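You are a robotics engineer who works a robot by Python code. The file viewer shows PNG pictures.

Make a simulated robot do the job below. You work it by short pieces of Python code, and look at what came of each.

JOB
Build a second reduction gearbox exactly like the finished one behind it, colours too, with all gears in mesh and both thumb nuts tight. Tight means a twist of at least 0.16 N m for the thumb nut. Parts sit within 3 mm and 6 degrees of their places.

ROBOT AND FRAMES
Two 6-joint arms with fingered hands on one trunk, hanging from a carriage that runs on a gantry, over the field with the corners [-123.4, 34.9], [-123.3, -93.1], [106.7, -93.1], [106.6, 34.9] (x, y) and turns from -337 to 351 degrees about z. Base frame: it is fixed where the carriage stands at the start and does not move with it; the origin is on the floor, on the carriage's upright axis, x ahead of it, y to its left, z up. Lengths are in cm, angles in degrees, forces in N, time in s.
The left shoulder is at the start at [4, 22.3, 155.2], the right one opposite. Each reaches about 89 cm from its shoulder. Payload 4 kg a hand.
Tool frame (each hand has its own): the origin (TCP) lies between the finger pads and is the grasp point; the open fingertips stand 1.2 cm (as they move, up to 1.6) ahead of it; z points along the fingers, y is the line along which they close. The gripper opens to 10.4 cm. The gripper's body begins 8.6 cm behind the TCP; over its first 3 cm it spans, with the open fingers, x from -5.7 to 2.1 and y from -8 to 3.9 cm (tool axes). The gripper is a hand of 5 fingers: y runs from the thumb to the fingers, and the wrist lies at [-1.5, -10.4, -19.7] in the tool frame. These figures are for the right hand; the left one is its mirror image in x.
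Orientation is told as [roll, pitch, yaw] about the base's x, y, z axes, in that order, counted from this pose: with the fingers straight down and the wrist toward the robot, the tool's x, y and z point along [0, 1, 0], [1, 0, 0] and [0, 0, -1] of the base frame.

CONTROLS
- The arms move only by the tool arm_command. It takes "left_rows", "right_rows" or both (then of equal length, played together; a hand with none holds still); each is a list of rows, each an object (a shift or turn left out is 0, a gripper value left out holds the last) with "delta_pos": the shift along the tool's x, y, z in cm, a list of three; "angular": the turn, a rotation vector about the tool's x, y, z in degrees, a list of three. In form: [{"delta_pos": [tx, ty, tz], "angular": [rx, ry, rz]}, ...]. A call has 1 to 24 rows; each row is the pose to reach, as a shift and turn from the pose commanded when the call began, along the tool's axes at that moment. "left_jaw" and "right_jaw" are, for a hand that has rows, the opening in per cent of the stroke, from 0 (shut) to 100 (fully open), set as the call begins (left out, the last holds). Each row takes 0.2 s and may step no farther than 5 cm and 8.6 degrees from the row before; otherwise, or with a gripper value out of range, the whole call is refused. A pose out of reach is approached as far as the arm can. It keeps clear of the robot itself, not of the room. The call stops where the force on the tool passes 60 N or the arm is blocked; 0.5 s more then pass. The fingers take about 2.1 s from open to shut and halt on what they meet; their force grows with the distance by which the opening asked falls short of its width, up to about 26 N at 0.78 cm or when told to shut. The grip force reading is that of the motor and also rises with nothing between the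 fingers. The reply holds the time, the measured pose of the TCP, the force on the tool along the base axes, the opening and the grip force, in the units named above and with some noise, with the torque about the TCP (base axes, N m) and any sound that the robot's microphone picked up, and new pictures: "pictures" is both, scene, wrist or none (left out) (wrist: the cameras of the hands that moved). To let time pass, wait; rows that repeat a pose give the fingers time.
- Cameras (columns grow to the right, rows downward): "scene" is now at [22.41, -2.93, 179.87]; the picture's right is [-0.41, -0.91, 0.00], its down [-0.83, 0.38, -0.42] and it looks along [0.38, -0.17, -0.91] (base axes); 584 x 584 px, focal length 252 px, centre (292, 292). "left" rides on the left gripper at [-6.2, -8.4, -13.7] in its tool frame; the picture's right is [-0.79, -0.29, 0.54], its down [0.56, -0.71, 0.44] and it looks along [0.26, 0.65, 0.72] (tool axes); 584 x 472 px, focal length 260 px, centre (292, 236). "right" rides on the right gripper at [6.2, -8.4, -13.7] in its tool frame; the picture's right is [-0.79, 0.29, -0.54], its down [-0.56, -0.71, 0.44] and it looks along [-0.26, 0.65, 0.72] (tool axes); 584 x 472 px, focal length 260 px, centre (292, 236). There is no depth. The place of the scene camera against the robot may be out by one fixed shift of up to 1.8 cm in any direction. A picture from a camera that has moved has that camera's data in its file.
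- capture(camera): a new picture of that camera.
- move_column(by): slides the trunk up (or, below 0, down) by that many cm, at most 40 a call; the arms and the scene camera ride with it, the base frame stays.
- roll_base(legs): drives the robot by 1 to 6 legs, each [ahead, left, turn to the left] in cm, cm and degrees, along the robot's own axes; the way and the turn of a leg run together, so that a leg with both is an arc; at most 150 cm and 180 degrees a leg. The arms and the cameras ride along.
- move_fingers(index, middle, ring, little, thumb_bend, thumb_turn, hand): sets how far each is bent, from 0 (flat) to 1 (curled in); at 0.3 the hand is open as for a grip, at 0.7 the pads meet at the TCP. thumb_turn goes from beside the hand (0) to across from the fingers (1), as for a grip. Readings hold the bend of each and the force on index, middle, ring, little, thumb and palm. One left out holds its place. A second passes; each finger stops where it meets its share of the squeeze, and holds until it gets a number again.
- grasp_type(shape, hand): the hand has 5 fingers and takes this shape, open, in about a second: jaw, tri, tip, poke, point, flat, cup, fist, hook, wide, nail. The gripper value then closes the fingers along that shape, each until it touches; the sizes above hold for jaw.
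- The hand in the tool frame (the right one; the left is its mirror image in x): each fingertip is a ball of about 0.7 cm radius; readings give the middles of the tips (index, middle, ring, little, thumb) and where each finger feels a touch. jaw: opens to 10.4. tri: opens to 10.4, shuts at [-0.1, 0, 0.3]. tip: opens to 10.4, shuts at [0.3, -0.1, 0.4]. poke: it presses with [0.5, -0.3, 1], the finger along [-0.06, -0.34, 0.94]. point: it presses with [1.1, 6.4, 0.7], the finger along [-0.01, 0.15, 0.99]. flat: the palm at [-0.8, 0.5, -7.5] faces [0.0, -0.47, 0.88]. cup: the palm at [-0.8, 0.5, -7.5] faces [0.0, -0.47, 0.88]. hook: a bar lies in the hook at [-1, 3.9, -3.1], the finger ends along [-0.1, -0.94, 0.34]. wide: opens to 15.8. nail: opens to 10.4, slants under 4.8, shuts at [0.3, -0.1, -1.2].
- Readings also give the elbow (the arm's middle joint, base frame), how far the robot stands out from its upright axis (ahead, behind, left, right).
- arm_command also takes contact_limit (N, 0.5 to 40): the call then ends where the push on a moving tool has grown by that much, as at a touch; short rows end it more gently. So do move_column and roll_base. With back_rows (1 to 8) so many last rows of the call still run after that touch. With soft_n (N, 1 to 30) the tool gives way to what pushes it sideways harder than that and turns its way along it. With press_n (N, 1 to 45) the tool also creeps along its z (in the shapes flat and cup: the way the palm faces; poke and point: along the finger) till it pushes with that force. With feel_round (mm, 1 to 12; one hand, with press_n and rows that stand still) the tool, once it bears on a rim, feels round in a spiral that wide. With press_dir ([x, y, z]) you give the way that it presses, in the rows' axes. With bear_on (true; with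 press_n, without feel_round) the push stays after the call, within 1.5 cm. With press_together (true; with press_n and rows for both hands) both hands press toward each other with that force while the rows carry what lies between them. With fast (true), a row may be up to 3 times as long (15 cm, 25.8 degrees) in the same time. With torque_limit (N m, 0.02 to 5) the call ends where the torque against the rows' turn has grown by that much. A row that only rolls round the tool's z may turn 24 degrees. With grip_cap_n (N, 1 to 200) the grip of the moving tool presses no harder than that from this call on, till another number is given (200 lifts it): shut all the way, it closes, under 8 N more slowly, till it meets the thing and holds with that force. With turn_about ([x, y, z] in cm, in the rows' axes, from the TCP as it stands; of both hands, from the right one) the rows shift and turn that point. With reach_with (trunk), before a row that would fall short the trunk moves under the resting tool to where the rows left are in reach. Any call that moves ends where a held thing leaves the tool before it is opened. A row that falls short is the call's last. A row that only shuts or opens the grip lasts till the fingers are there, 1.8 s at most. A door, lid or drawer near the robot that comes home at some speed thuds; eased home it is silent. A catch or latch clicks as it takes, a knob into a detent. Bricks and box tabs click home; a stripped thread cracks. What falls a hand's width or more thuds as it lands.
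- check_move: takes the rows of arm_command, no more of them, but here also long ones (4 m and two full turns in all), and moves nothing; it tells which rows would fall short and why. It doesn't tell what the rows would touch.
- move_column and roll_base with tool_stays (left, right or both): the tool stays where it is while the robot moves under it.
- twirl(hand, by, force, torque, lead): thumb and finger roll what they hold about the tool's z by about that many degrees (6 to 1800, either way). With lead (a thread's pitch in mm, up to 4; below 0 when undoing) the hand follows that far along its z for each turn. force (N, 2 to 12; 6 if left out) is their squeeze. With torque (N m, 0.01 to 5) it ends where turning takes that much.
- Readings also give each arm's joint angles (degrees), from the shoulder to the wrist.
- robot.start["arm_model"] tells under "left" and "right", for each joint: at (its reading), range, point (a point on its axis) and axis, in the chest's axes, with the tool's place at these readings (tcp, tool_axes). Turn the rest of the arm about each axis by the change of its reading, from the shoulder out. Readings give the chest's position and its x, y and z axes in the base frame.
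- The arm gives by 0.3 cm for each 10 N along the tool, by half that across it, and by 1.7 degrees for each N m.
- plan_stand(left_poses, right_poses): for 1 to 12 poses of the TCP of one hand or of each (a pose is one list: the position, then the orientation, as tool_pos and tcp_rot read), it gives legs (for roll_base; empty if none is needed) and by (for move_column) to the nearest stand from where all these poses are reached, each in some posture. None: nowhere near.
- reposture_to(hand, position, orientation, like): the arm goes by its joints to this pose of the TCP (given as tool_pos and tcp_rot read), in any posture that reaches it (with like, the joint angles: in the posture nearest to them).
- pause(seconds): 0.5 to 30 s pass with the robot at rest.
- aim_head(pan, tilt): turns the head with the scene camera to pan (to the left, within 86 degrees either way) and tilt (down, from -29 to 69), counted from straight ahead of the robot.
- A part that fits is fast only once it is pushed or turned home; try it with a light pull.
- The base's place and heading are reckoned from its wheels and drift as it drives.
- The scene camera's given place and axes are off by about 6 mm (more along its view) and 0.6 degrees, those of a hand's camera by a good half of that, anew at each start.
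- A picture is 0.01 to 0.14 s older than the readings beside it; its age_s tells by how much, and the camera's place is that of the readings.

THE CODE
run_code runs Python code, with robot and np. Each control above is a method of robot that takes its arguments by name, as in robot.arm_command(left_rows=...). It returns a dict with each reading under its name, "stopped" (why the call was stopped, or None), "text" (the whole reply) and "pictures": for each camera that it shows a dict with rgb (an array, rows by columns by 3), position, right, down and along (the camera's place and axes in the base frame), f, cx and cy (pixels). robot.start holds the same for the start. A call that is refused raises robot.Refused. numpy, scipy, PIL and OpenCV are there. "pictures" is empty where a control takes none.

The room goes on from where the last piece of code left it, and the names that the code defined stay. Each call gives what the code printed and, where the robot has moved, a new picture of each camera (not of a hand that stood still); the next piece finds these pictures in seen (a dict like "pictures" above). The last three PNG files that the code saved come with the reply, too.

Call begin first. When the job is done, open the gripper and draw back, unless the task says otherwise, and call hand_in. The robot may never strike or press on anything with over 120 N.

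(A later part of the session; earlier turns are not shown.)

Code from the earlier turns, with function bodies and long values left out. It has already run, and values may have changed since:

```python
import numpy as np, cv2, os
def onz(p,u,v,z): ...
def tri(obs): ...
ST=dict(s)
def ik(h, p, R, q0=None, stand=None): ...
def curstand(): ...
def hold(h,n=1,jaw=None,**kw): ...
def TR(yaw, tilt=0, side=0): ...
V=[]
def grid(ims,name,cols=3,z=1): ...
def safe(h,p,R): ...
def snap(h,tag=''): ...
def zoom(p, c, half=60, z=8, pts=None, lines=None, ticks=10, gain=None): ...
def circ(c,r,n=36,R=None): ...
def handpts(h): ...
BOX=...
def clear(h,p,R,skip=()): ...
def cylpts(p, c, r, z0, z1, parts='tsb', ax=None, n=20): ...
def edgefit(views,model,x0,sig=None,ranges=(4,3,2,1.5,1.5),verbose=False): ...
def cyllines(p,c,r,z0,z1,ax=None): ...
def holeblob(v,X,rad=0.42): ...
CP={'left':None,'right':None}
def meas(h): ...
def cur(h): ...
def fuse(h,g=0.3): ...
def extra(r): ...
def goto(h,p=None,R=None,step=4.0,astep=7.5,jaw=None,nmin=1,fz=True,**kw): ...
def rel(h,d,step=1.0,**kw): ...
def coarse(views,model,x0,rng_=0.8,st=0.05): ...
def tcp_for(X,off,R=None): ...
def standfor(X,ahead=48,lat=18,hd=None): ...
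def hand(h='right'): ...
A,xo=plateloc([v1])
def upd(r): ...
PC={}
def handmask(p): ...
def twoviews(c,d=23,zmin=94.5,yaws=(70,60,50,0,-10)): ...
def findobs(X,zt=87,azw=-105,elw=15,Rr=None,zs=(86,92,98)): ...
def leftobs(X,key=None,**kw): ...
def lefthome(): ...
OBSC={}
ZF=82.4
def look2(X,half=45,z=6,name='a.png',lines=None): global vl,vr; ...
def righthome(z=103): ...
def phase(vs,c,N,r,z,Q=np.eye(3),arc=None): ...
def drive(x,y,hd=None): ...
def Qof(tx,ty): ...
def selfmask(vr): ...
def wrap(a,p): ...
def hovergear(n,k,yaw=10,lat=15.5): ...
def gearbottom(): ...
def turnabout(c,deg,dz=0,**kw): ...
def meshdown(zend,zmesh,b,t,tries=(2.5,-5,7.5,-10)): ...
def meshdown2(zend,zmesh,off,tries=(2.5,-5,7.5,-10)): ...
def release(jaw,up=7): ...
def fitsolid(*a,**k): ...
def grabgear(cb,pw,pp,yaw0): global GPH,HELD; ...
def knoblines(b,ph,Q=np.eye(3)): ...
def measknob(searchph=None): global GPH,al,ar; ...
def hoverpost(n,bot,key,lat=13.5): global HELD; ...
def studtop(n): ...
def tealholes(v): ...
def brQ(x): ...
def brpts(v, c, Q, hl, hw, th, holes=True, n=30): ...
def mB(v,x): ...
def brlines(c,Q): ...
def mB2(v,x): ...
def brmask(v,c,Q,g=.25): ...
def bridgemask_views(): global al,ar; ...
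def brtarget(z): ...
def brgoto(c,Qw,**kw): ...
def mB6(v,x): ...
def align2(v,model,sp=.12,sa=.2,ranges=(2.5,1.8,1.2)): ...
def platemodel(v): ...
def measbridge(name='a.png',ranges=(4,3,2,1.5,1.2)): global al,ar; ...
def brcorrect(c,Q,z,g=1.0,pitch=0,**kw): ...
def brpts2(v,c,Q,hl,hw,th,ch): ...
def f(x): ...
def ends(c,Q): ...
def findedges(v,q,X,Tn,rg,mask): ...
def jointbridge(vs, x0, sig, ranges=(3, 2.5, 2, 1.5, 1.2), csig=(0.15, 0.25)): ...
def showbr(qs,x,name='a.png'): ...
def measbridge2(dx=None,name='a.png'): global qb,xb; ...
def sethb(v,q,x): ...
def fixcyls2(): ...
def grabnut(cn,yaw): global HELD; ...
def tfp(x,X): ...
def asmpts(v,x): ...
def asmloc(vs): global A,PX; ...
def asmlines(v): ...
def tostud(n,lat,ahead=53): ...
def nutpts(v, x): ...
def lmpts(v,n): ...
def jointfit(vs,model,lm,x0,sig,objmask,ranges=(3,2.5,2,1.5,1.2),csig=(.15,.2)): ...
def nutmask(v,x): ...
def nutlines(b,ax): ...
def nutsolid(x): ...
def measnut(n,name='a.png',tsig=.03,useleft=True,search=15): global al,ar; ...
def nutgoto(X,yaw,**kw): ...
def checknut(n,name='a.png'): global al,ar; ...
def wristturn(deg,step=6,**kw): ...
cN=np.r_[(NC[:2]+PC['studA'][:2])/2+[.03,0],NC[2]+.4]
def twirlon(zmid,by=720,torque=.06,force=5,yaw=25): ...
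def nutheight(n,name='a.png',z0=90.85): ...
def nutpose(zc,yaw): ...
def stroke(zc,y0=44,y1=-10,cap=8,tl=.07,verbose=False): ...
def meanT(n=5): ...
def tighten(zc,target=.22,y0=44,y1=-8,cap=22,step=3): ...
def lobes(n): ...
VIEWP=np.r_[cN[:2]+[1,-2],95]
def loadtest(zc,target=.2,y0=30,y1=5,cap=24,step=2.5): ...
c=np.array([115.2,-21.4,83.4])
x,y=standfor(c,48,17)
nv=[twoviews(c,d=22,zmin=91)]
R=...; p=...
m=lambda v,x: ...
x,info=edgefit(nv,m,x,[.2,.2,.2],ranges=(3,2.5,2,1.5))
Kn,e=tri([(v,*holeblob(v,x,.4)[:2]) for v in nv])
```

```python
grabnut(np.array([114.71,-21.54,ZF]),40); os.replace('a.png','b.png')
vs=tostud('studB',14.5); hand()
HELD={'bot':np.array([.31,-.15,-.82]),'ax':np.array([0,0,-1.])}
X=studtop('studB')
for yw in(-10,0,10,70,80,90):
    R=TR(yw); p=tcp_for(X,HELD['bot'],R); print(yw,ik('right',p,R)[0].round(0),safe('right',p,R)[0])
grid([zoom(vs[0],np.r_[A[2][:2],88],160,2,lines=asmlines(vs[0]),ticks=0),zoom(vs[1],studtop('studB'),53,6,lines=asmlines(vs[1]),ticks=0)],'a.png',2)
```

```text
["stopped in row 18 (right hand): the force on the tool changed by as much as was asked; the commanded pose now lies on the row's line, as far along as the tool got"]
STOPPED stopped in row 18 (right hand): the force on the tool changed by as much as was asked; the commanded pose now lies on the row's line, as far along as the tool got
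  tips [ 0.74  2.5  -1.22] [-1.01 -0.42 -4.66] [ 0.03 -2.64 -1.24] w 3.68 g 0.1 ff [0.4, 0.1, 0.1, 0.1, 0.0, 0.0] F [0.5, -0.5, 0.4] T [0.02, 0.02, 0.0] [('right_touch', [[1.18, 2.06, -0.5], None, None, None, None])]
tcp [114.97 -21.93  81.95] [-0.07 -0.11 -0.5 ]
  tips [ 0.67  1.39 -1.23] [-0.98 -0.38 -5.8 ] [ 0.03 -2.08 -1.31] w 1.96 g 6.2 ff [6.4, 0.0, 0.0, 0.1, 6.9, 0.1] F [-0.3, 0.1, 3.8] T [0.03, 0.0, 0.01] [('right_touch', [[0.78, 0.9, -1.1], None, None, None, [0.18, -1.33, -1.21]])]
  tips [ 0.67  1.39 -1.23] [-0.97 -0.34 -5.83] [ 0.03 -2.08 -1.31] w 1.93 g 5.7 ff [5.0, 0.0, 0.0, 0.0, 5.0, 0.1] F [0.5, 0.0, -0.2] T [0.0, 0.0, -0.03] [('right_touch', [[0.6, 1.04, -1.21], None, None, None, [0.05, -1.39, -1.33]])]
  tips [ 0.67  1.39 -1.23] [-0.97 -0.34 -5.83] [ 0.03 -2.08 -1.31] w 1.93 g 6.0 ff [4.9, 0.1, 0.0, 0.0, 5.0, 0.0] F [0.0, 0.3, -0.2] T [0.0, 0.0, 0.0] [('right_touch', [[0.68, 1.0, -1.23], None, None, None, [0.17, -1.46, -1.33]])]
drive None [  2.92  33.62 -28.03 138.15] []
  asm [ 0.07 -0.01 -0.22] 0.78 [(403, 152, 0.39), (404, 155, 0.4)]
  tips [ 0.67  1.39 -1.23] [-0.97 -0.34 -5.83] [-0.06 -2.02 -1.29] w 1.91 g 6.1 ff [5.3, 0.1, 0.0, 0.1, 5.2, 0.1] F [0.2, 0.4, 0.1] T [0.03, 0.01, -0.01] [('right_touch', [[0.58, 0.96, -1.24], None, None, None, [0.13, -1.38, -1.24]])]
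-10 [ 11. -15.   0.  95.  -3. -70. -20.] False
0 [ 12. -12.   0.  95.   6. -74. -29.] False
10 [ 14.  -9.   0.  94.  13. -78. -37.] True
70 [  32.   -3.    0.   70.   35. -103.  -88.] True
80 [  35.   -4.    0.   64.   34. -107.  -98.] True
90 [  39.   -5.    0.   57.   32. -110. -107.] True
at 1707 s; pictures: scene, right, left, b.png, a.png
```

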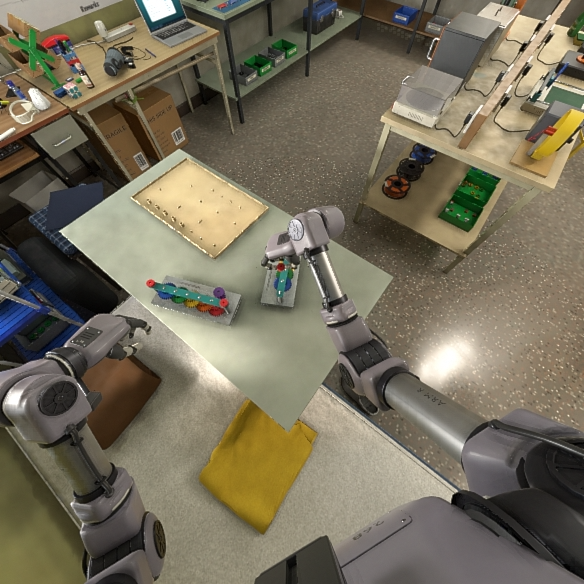

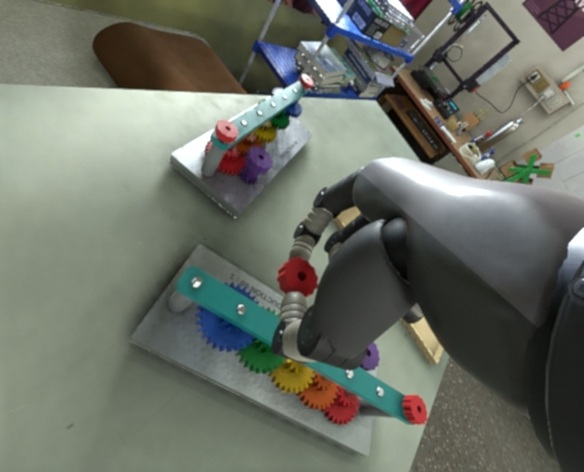

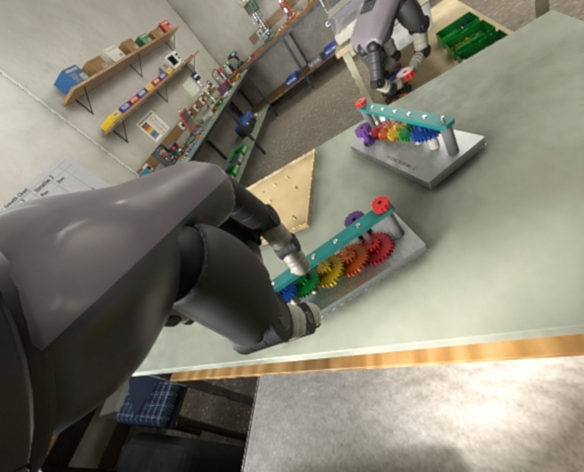

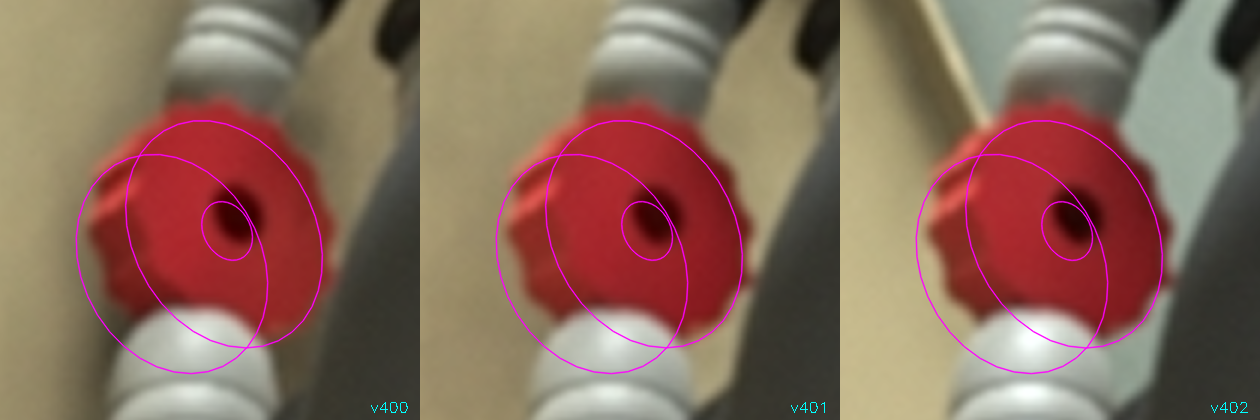

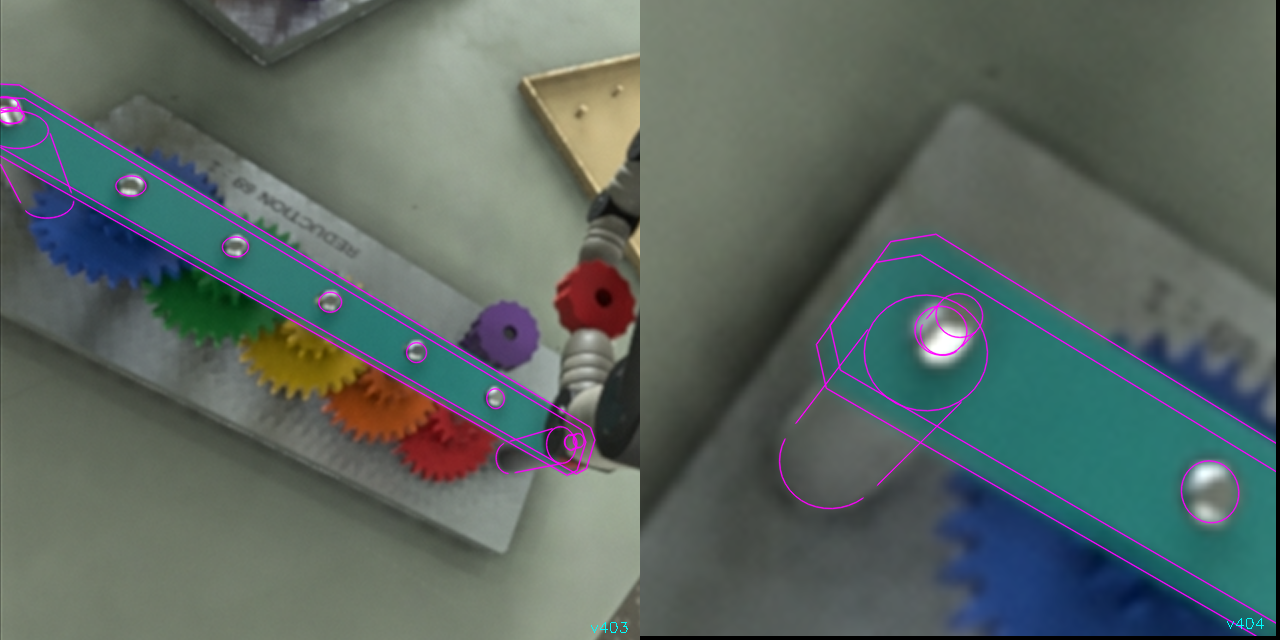

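```python
HELD={'bot':np.array([.33,-.18,-.82]),'ax':np.array([0,0,-1.])}
nutgoto(X+[0,0,5],20)
cand=findobs(X,zt=91.5,zs=(90,93,96),elw=10,Rr=TR(85)); hr=handpts('right'); hp=handpts('left')
for cnd in cand:
    W=cnd[1]+hp[:,:3]@cnd[2].T
    print(cnd[1].round(1),np.round(cnd[3:]),[round(float((np.linalg.norm(W[:,None]-(X+hr[:,:3]@TR(y).T)[None],axis=2)-hp[:,3][:,None]-hr[:,3][None]).min()),1) for y in(10,50,88)],clear('left',cnd[1],cnd[2]))
OBSC['NB']=(np.array(curstand()),cand[0]); leftobs(X,'NB')
nutgoto(X+[0,0,1.3],14,step=1,contact_limit=3); b,ax,t=checknut('studB','b.png')
nutgoto(X+[0,0,2.0],14,step=1); nutgoto(X+[0,0,2.0],88,contact_limit=4); nutgoto(X+[0,0,.8],88,step=.5,contact_limit=2.5); hand(); b,ax,t=checknut('studB')
```

```text
[52.2  3.4 98.4] [-94.  11.  23.] [5.6, 5.7, 4.7] {'table': np.float64(10.1), 'ref': np.float64(3.3), 'plate': np.float64(6.9), 'tray': np.float64(23.8), 'ref2': np.float64(6.2)}
[52.2  3.1 98.8] [-99.  10.  24.] [5.6, 5.8, 4.8] {'table': np.float64(8.8), 'ref': np.float64(3.3), 'plate': np.float64(7.0), 'tray': np.float64(23.8), 'ref2': np.float64(6.2)}
[52.2  2.3 98.1] [-98.  19.  24.] [5.3, 5.5, 4.3] {'table': np.float64(7.6), 'ref': np.float64(3.3), 'plate': np.float64(5.6), 'tray': np.float64(22.0), 'ref2': np.float64(5.3)}
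[52.5  4.1 98.2] [-95.  20.  25.] [6.7, 6.6, 5.8] {'table': np.float64(7.6), 'ref': np.float64(3.4), 'plate': np.float64(6.5), 'tray': np.float64(23.0), 'ref2': np.float64(6.1)}
  obs az -94 el 11 d 23 [52.21  3.4  98.42]
  align2 right [ 0.04  0.03  0.    0.1  -0.    0.04] 40 0.43
  align2 left [ 0.02  0.13 -0.02  0.11 -0.02 -0.02] 105 0.46
  hub vs stud top [0.01 0.06 1.12] kinematic [-0.01  0.01  1.12] hole res [-0.24  0.52]
  tips [ 0.67  1.39 -1.23] [-0.97 -0.34 -5.83] [ 0.1  -2.02 -1.32] w 1.91 g 6.0 ff [5.8, 0.0, 0.0, 0.1, 5.8, 0.0] F [-0.1, 0.8, 0.6] T [0.03, -0.01, 0.01] [('right_touch', [[0.68, 0.86, -1.29], None, None, None, [0.15, -1.4, -1.35]])]
  align2 right [ 0.09  0.    0.   -0.02  0.02 -0.01] 60 0.34
  align2 left [-0.01  0.19 -0.    0.06 -0.    0.01] 108 0.44
  hub vs stud top [0.12 0.01 0.62] kinematic [0.01 0.01 0.62] hole res [0.49 0.29]
at 1718 s; pictures: scene, right, left, b.png, a.png
```

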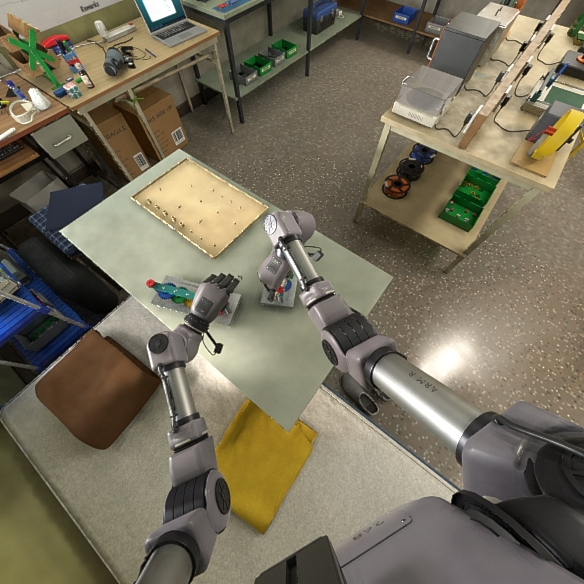

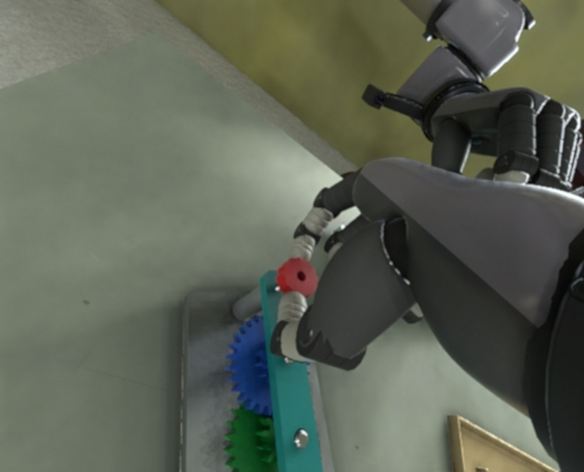

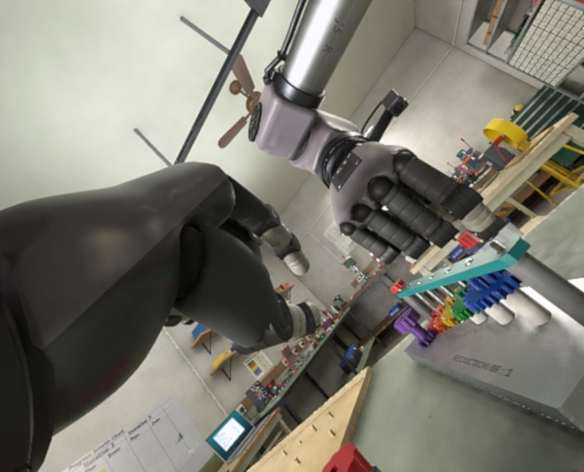

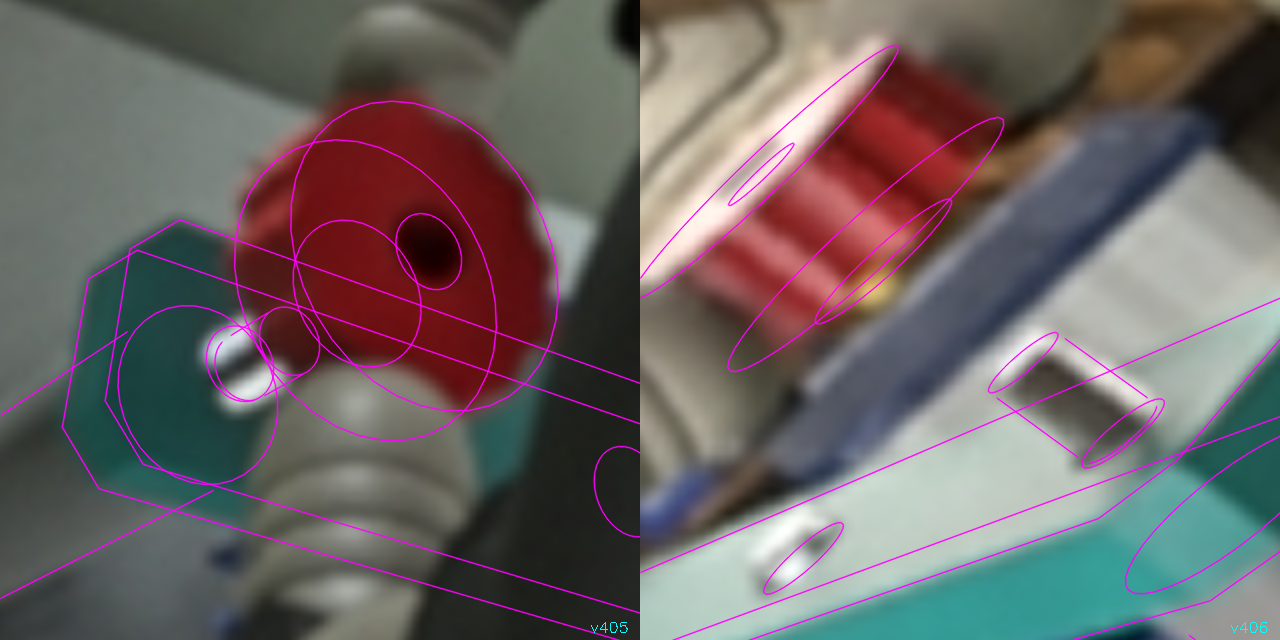

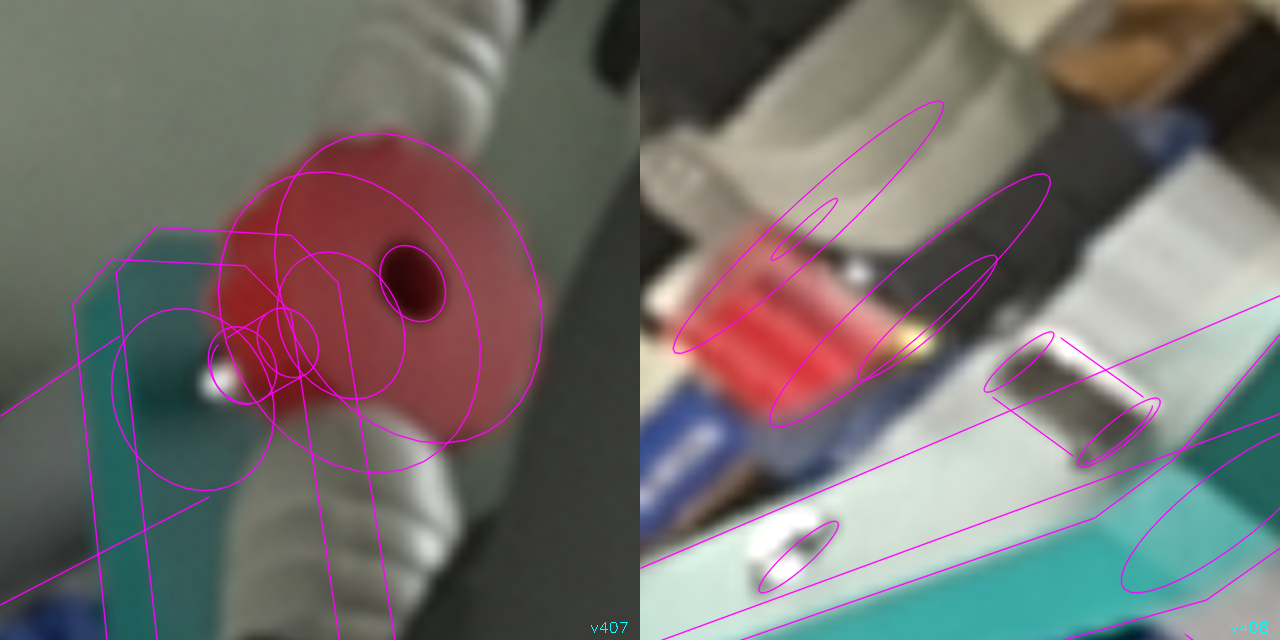

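```python
rel('right',[-.1,-.01,-.2],step=.1); z0=cur('right')[0][2]
r=rel('right',[0,0,-.95],step=.06,contact_limit=1.5); hand(); print(cur('right')[0][2]-z0)
b,ax,t=checknut('studB')
```

```text
["stopped in row 12 (right hand): the force on the tool changed by as much as was asked; the commanded pose now lies on the row's line, as far along as the tool got"]
STOPPED stopped in row 12 (right hand): the force on the tool changed by as much as was asked; the commanded pose now lies on the row's line, as far along as the tool got
  tips [ 0.67  1.39 -1.23] [-0.97 -0.34 -5.83] [-0.04 -1.99 -1.27] w 1.86 g 6.1 ff [5.5, 0.0, 0.0, 0.1, 5.6, 0.0] F [-0.1, 0.5, -1.5] T [0.06, 0.02, 0.01] [('right_touch', [[0.57, 0.97, -1.22], None, None, None, [0.11, -1.37, -1.32]])]
-0.7001425662039509
  align2 right [ 0.03 -0.09  0.09 -0.04 -0.03 -0.08] 56 0.32
  align2 left [-0.01  0.19 -0.    0.13 -0.02 -0.  ] 96 0.4
  hub vs stud top [ 0.04 -0.07 -0.23] kinematic [-0.04  0.03 -0.28] hole res [0.4  0.82]
at 1722 s; pictures: scene, right, a.png
```

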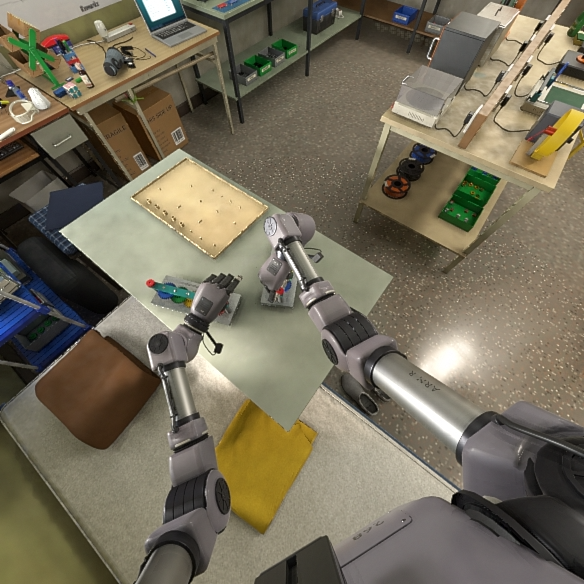

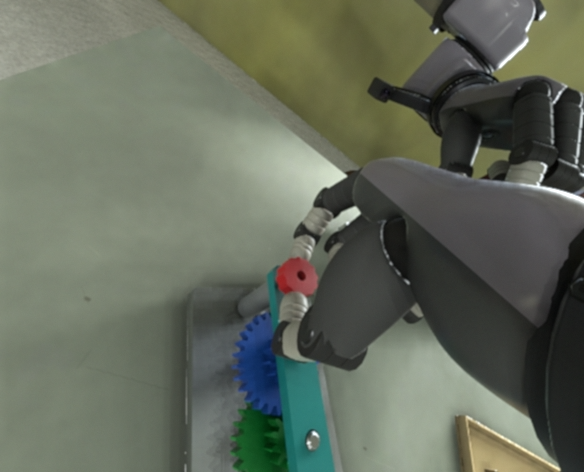

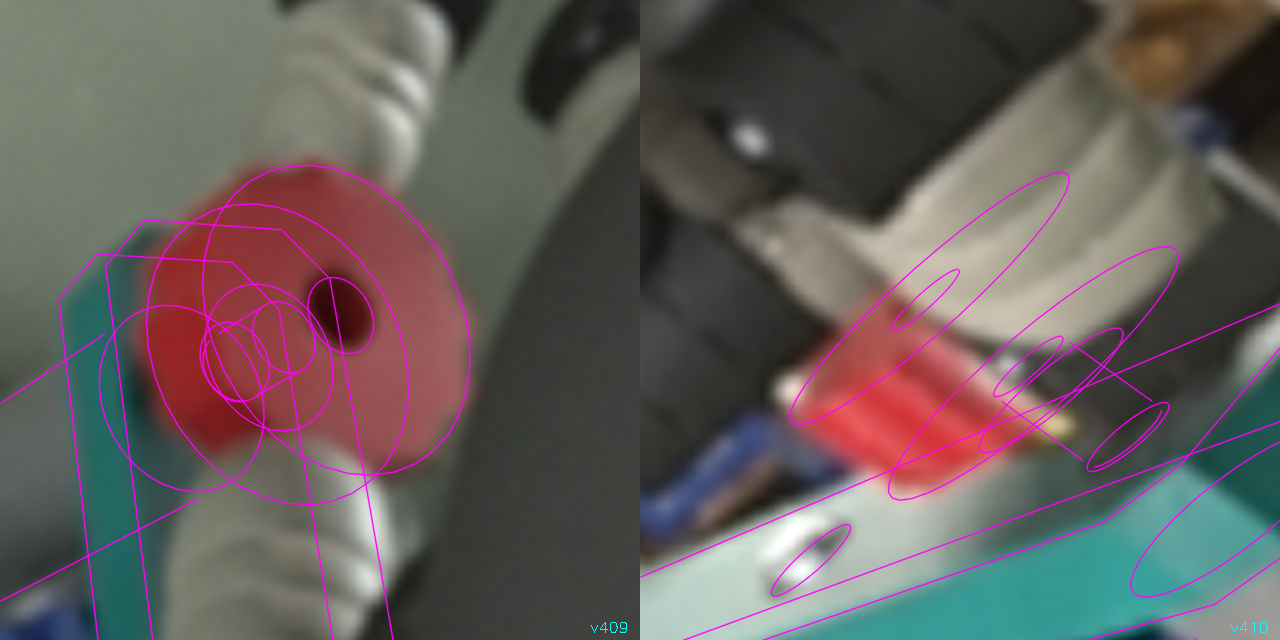

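```python
r=hold('right',3,press_n=2.5); CP['right']=None; print(extra(r),meas('right')[0]); hand()
r=wristturn(76,press_n=2.5,torque_limit=.1); hand()
z0=cur('right')[0][2]
r=rel('right',[0,0,.5],step=.05,contact_limit=4.0); print(cur('right')[0][2]-z0); r=upd(robot.pause(seconds=1)); hand(); print(ST['right_mean force'])
b,ax,t=checknut('studB')
```

```text
[] [42.99 -4.22 90.24]
  tips [ 0.67  1.39 -1.23] [-0.97 -0.34 -5.83] [ 0.14 -2.02 -1.24] w 1.88 g 6.2 ff [6.4, 0.1, 0.1, 0.0, 5.6, 0.0] F [-1.7, -0.1, 2.7] T [-0.02, 0.0, 0.01] [('right_touch', [[0.59, 0.96, -1.21], None, None, None, [0.19, -1.39, -1.38]])]
  turn None [] [42.92 -4.74 90.14] [ 0.1  -0.21 11.74]
  tips [ 0.67  1.39 -1.23] [-0.97 -0.34 -5.83] [ 0.14 -2.02 -1.24] w 1.92 g 6.2 ff [5.8, 0.0, 0.0, 0.0, 7.2, 0.0] F [-1.4, 0.6, 2.5] T [0.0, -0.01, 0.01] [('right_touch', [[0.56, 0.92, -1.25], None, None, None, [0.25, -1.5, -1.33]])]
   ["stopped in row 9 (right hand): the force on the tool changed by as much as was asked; the commanded pose now lies on the row's line, as far along as the tool got"]
STOPPED stopped in row 9 (right hand): the force on the tool changed by as much as was asked; the commanded pose now lies on the row's line, as far along as the tool got
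0.08851409342324246
  tips [ 0.67  1.39 -1.23] [-0.97 -0.34 -5.83] [ 0.14 -2.02 -1.24] w 1.83 g 5.3 ff [5.2, 0.1, 0.0, 0.0, 4.7, 0.1] F [1.4, -0.2, -2.5] T [-0.02, 0.01, 0.01] [('right_touch', [[0.6, 0.93, -1.3], None, None, None, [0.16, -1.36, -1.31]])]
[0.93, -0.19, -1.66]
  align2 right [0.02 0.01 0.11 0.01 0.01 0.06] 38 0.41
  align2 left [ 0.05 -0.04 -0.12  0.02 -0.02  0.04] 38 0.39
  hub vs stud top [ 0.    0.03 -0.12] kinematic [-0.01  0.02 -0.22] hole res [ 0.48 -0.69]
at 1730 s; pictures: scene, right, a.png
```

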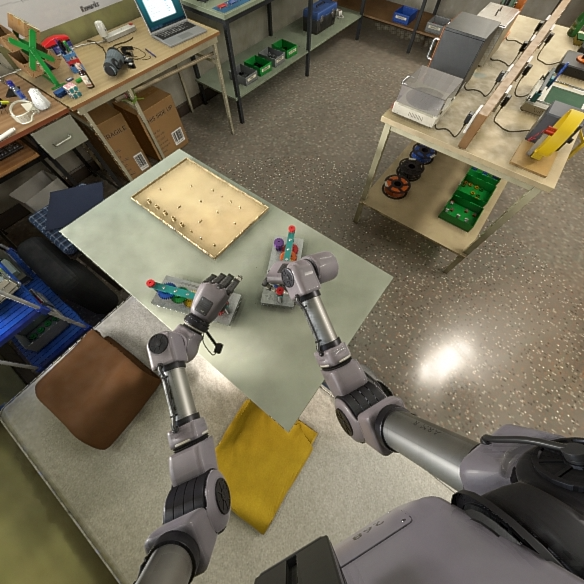

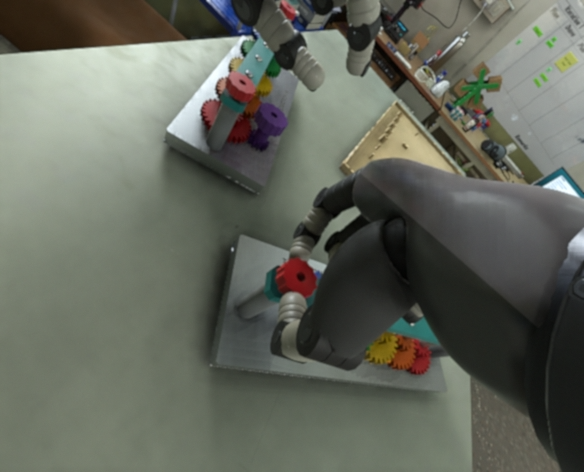

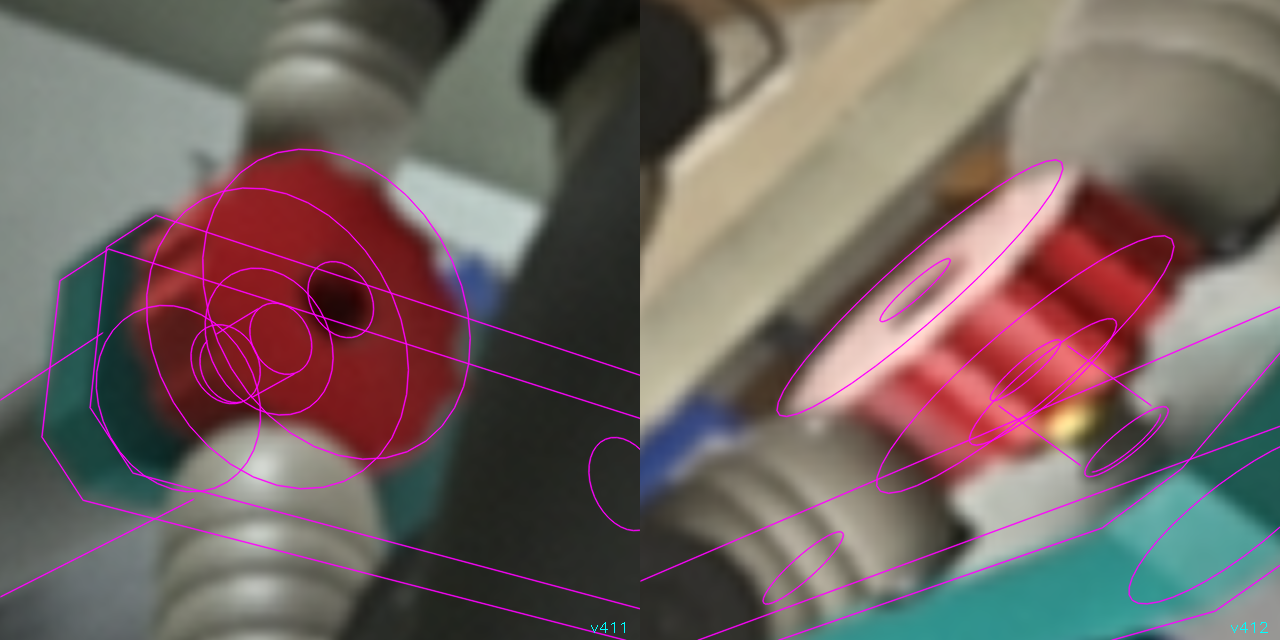

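```python
NC=gearbottom(); print(NC)
rel('right',[0,0,-.06],step=.1); hold('right',1,jaw=36); release(None,4.5)
upd(robot.grasp_type(shape='tri',hand='right'))
cN=np.r_[(NC[:2]+PC['studB'][:2])/2,91.4]
p,R=nutpose(95,72); goto('right',p,R,jaw=36); p,R=nutpose(93.3,72); goto('right',p,R); fuse('right',.4)
zc=91.48
for i in range(12):
    done=stroke(zc,72,18,verbose=i==0); zc=max(91.1,zc-.015)
    if done: break
print(i,done); look2(cN,32,10,'a.png')
```

```text
[42.62 -4.37 91.05]
  tips [ 0.82  2.43 -1.2 ] [-1.01 -0.36 -4.8 ] [ 0.12 -2.63 -1.29] w 3.76 g 0.0 ff [0.0, 0.0, 0.0, 0.0, 0.0, 0.0] F [0.8, 0.1, 0.2] T [0.01, 0.0, 0.0] []
  tips [0.73 1.48 0.41] [-0.94  1.39  0.41] [-0.02 -1.96  0.37] w 1.63 g 7.0 ff [3.9, 2.3, 0.0, 0.0, 6.2, 0.0] F [-0.2, 0.0, 0.3] T [-0.04, 0.04, -0.01] [('right_touch', [[0.52, 0.99, 0.41], [-0.79, 0.92, 0.41], None, None, [-0.03, -1.44, 0.25]])]
  z 91.48 yaw 18.3 F0 [-0.2  0.   0.3] F [-2.0, -1.2, 0.5] T [-0.01, 0.01, 0.04] ff [4.4, 2.6, 0.0, 0.0, 8.3] tz [0.41, 0.41, 0.25]
  tips [0.66 1.4  0.4 ] [-0.98  1.29  0.28] [-0.04 -1.97  0.29] w 1.69 g 7.8 ff [4.4, 2.6, 0.0, 0.0, 8.3, 0.1] F [-2.0, -1.2, 0.5] T [-0.01, 0.01, 0.04] [('right_touch', [[0.5, 0.86, 0.36], [-0.69, 0.96, 0.28], None, None, [-0.16, -1.34, 0.37]])]
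  z 91.47 yaw 18.4 F0 [0.4 1.9 0.4] F [0.1, -0.9, 0.3] T [-0.03, 0.01, -0.01] ff [4.6, 3.5, 0.0, 0.0, 7.0] tz [0.39, 0.41, 0.32]
  z 91.45 yaw 18.1 F0 [-0.5  1.6  0.9] F [-0.4, 0.9, 0.8] T [0.02, -0.04, 0.0] ff [7.2, 3.7, 0.0, 0.1, 9.3] tz [0.49, 0.42, 0.26]
  z 91.44 yaw 18.2 F0 [ 1.2  0.7 -0.2] F [-0.5, -1.9, 0.0] T [0.0, 0.03, 0.01] ff [3.3, 3.4, 0.1, 0.0, 7.3] tz [0.42, 0.44, 0.34]
  z 91.42 yaw 18.1 F0 [0. 1. 0.] F [0.8, 0.3, 0.2] T [-0.01, -0.03, 0.02] ff [3.3, 2.2, 0.1, 0.1, 4.3] tz [0.36, 0.42, 0.19]
  z 91.41 yaw 18.3 F0 [-0.2 -0.5  0.1] F [-1.0, -2.3, -1.0] T [-0.01, 0.01, -0.03] ff [3.0, 3.1, 0.1, 0.0, 7.5] tz [0.43, 0.42, 0.31]
  z 91.39 yaw 18.2 F0 [ 0.3  0.1 -0.2] F [-0.7, -1.3, -1.0] T [0.02, 0.02, 0.03] ff [2.3, 1.9, 0.0, 0.0, 5.6] tz [0.39, 0.39, 0.32]
  z 91.38 yaw 18.2 F0 [0.2 0.6 0.9] F [-1.8, -0.6, -1.0] T [0.01, 0.01, 0.04] ff [2.1, 2.3, 0.0, 0.1, 5.7] tz [0.42, 0.43, 0.31]
  z 91.36 yaw 18.2 F0 [ 0.2  0.7 -0.2] F [0.3, -0.8, -0.4] T [0.02, 0.01, 0.05] ff [4.6, 4.2, 0.0, 0.2, 7.6] tz [0.37, 0.3, 0.28]
  z 91.34 yaw 18.0 F0 [ 1.3  0.5 -0.1] F [-1.8, -1.0, 0.1] T [-0.01, 0.01, 0.02] ff [1.3, 3.1, 0.0, 0.0, 5.8] tz [0.44, 0.38, 0.29]
  z 91.33 yaw 18.0 F0 [ 0.7 -1.4  0.5] F [-2.5, -3.2, 0.0] T [-0.01, 0.02, 0.04] ff [3.0, 2.8, 0.1, 0.0, 8.3] tz [0.41, 0.39, 0.3]
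  z 91.31 yaw 18.0 F0 [-0.5  0.9  1.2] F [-1.2, -1.2, 0.1] T [0.06, 0.02, 0.03] ff [4.6, 2.0, 0.0, 0.0, 7.3] tz [0.54, 0.38, 0.3]
11 False
at 1834 s; pictures: scene, right, a.png
```

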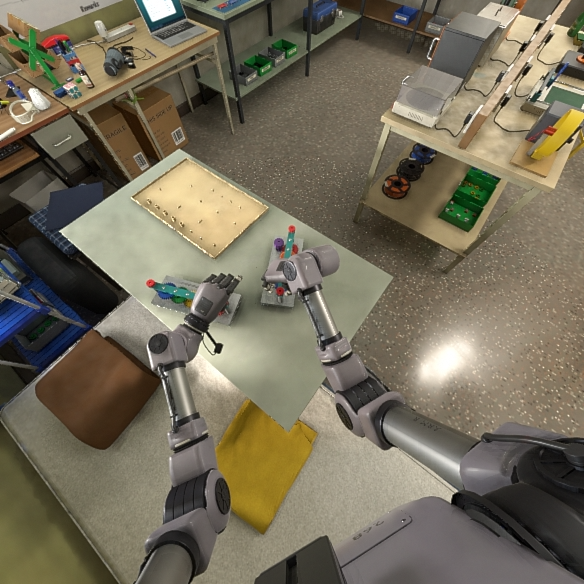

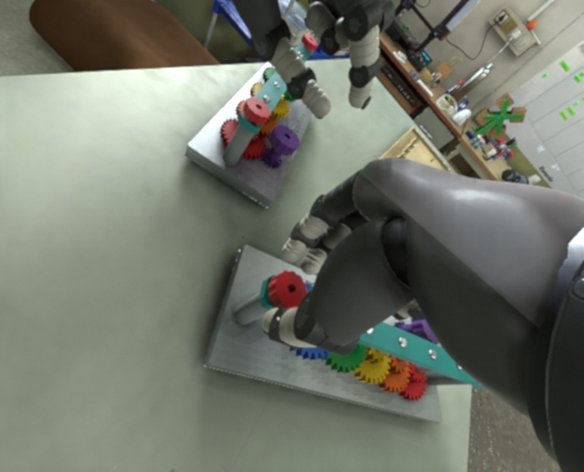

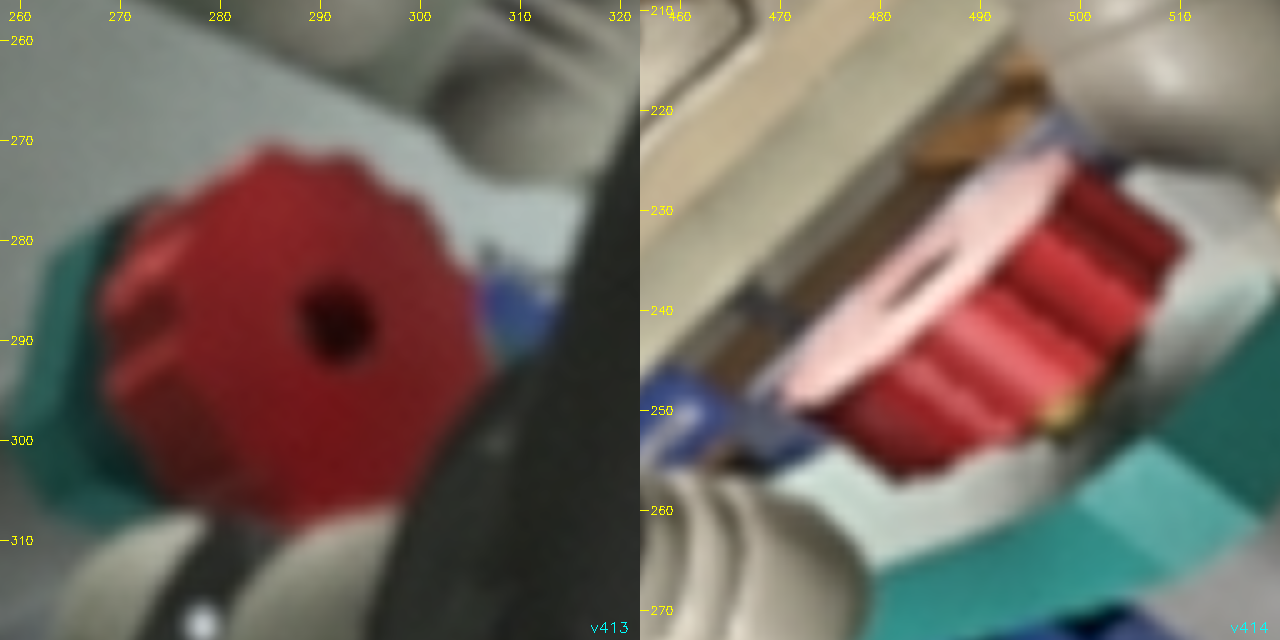

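```python
for i in range(18):
    done=stroke(zc,72,18); zc=max(91.1,zc-.015)
    if done: break
print(i,done); hand(); look2(cN,32,10,'a.png')
```

```text
z 91.3 yaw 17.8 F0 [0.3 0.3 0. ] F [-1.2, -0.9, 0.6] T [0.0, 0.03, 0.03] ff [3.7, 2.0, 0.0, 0.1, 7.5] tz [0.37, 0.41, 0.36]
  z 91.28 yaw 18.1 F0 [-0.7  0.7  0.8] F [-2.4, -2.2, 1.0] T [-0.07, -0.01, 0.04] ff [2.5, 4.0, 0.0, 0.0, 8.9] tz [0.4, 0.52, 0.29]
  z 91.27 yaw 18.2 F0 [-1.3 -2.6 -0.3] F [-3.4, -3.8, 0.2] T [0.0, 0.02, 0.03] ff [2.4, 2.4, 0.1, 0.1, 7.9] tz [0.41, 0.31, 0.3]
  z 91.25 yaw 18.0 F0 [0.2 1.2 0.8] F [0.5, -2.2, 0.0] T [0.04, -0.01, 0.02] ff [3.8, 5.3, 0.0, 0.0, 8.3] tz [0.41, 0.44, 0.34]
  z 91.24 yaw 18.1 F0 [1.4 1.9 0.6] F [-0.1, -3.6, 0.3] T [-0.01, -0.02, 0.05] ff [5.9, 2.4, 0.1, 0.0, 8.3] tz [0.55, 0.46, 0.23]
  z 91.22 yaw 18.0 F0 [0.9 1.  0.7] F [-1.5, -3.0, 0.3] T [0.02, 0.0, 0.0] ff [4.3, 2.2, 0.0, 0.0, 7.6] tz [0.4, 0.44, 0.29]
   ['stopped in row 9 (right hand): the torque grew by the amount asked; the commanded pose is now the measured one']
STOPPED stopped in row 9 (right hand): the torque grew by the amount asked; the commanded pose is now the measured one
  z 91.21 yaw 18.4 F0 [0.9 1.1 1.2] F [0.0, 0.8, 0.3] T [0.01, -0.05, 0.11] ff [4.3, 3.5, 0.0, 0.0, 7.5] tz [0.53, 0.44, 0.92]
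6 True
  tips [0.71 1.29 0.41] [-1.01  1.3   0.43] [ 0.05 -1.91  0.32] w 1.57 g 7.9 ff [4.3, 3.5, 0.0, 0.0, 7.5, 0.0] F [0.0, 0.8, 0.3] T [0.01, -0.05, 0.11] [('right_touch', [[0.46, 0.88, 0.45], [-1.28, 1.03, 1.11], None, None, [-0.01, -1.46, 0.25]])]
at 1891 s; pictures: scene, right, a.png
```

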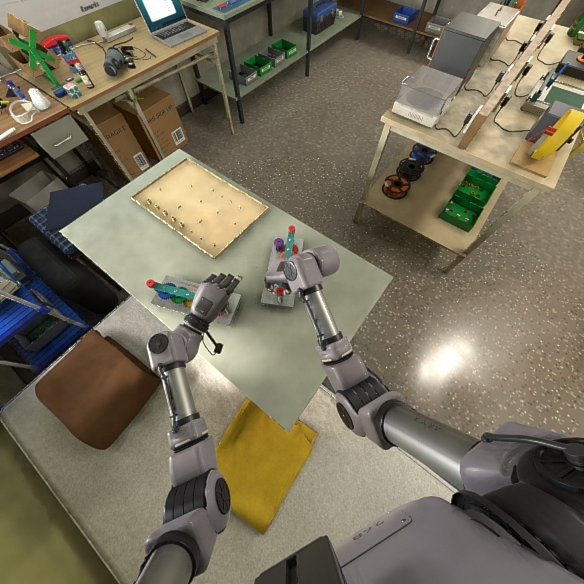

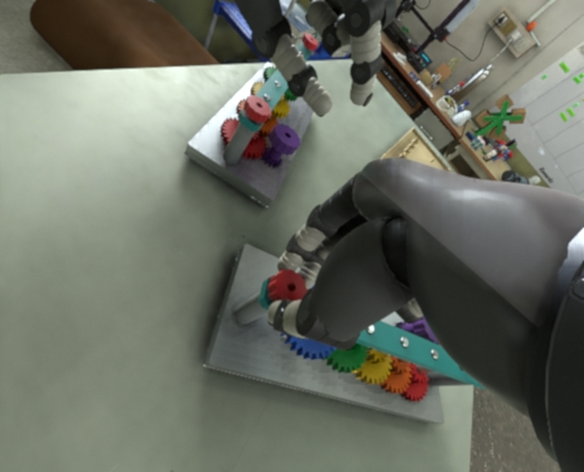

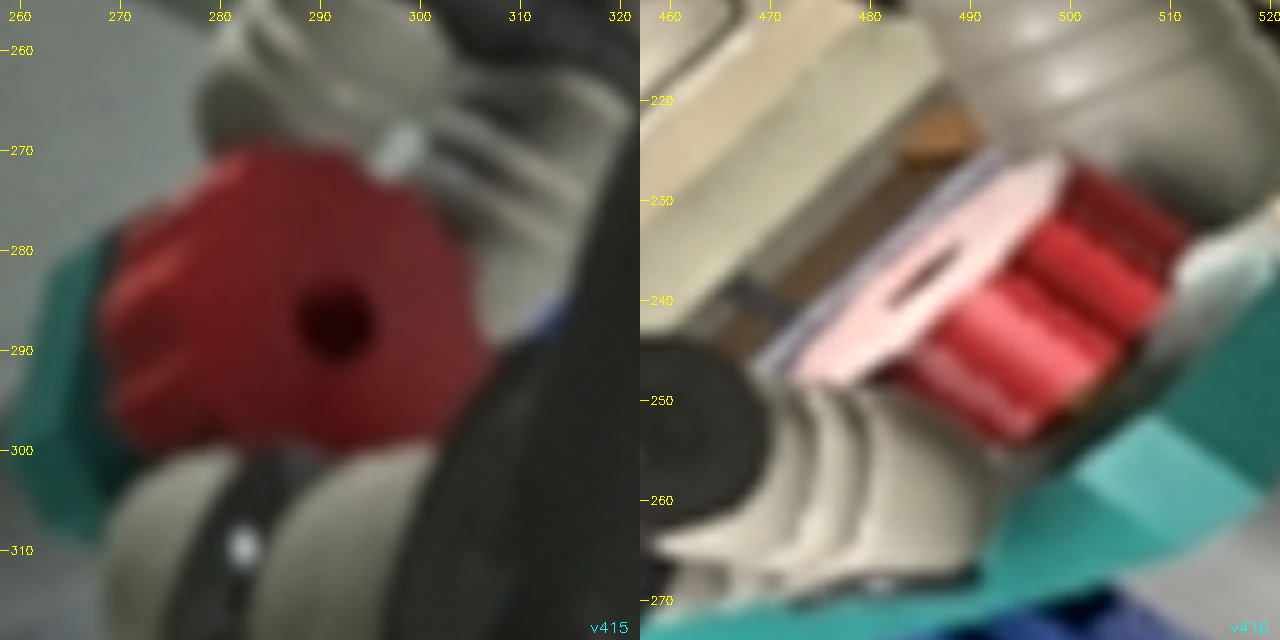

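```python
def refuse(n=6):
    P_=[]
    for i in range(n): upd(robot.pause(seconds=.5)); P_.append(meas('right')[0])
    p,R=cur('right'); CP['right']=(np.mean(P_,0),R); print('  refuse',np.mean(P_,0)-p)
hold('right',1,jaw=34); p,R=nutpose(91.5,45); goto('right',p,R,step=1,fz=False); refuse()
zc=91.26
for i in range(14):
    done=stroke(zc,68,24); zc=max(91.18,zc-.012)
    if done: break
print(i,done); hand(); look2(cN,32,10,'a.png')
```

```text
refuse [-0.08 -0.08  0.06]
  z 91.26 yaw 24.1 F0 [-0.4 -0.2  0.2] F [-0.4, -1.9, 0.1] T [-0.02, 0.02, 0.01] ff [3.3, 3.7, 0.1, 0.0, 7.2] tz [0.32, 0.41, 0.29]
  z 91.25 yaw 24.0 F0 [-0.1  2.   0.6] F [-0.3, 0.0, 3.3] T [-0.01, -0.01, 0.04] ff [5.6, 3.0, 0.0, 0.1, 7.8] tz [0.33, 0.42, 0.28]
  z 91.24 yaw 24.1 F0 [ 1.2  2.1 -0.2] F [2.4, -1.2, -0.1] T [0.0, -0.06, -0.02] ff [5.8, 3.1, 0.1, 0.0, 5.3] tz [0.45, 0.4, 0.31]
  z 91.22 yaw 23.9 F0 [1.5 0.3 0.3] F [0.9, -0.1, -0.2] T [0.02, -0.05, 0.04] ff [4.5, 5.0, 0.1, 0.0, 8.2] tz [0.37, 0.47, 0.21]
  z 91.21 yaw 23.8 F0 [0.8 1.1 0.7] F [-0.2, -0.7, -1.0] T [0.02, -0.04, 0.0] ff [2.4, 3.9, 0.0, 0.1, 5.9] tz [0.43, 0.36, 0.42]
  z 91.2 yaw 24.1 F0 [0.7 1.1 0.9] F [0.3, 1.3, 0.3] T [-0.01, -0.01, 0.05] ff [4.3, 3.1, 0.1, 0.1, 6.2] tz [0.38, 0.38, 0.3]
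  z 91.19 yaw 24.1 F0 [-1.9  0.7  0.1] F [-1.7, 0.4, 0.1] T [-0.04, 0.02, 0.01] ff [4.9, 3.8, 0.1, 0.0, 9.0] tz [0.53, 0.38, 0.32]
  z 91.18 yaw 23.8 F0 [ 0.4  0.8 -0.5] F [0.4, -0.4, 0.2] T [0.01, -0.05, 0.09] ff [3.0, 3.6, 0.0, 0.0, 6.0] tz [0.35, 0.35, 0.24]
   ['stopped in row 5 (right hand): the torque grew by the amount asked; the commanded pose is now the measured one']
STOPPED stopped in row 5 (right hand): the torque grew by the amount asked; the commanded pose is now the measured one
  z 91.18 yaw 44.0 F0 [ 0.7  0.2 -0.5] F [0.9, -0.7, 0.1] T [0.03, 0.0, 0.08] ff [5.4, 3.9, 0.0, 0.1, 7.6] tz [0.4, 0.42, 0.34]
8 True
  tips [0.62 1.3  0.41] [-1.03  1.19  0.38] [-0.08 -2.03  0.32] w 1.58 g 8.7 ff [5.4, 3.9, 0.0, 0.1, 7.6, 0.0] F [0.9, -0.7, 0.1] T [0.03, 0.0, 0.08] [('right_touch', [[0.39, 0.92, 0.37], [-0.71, 0.86, 0.39], None, None, [-0.03, -1.44, 0.34]])]
at 1965 s; pictures: scene, right, a.png
```

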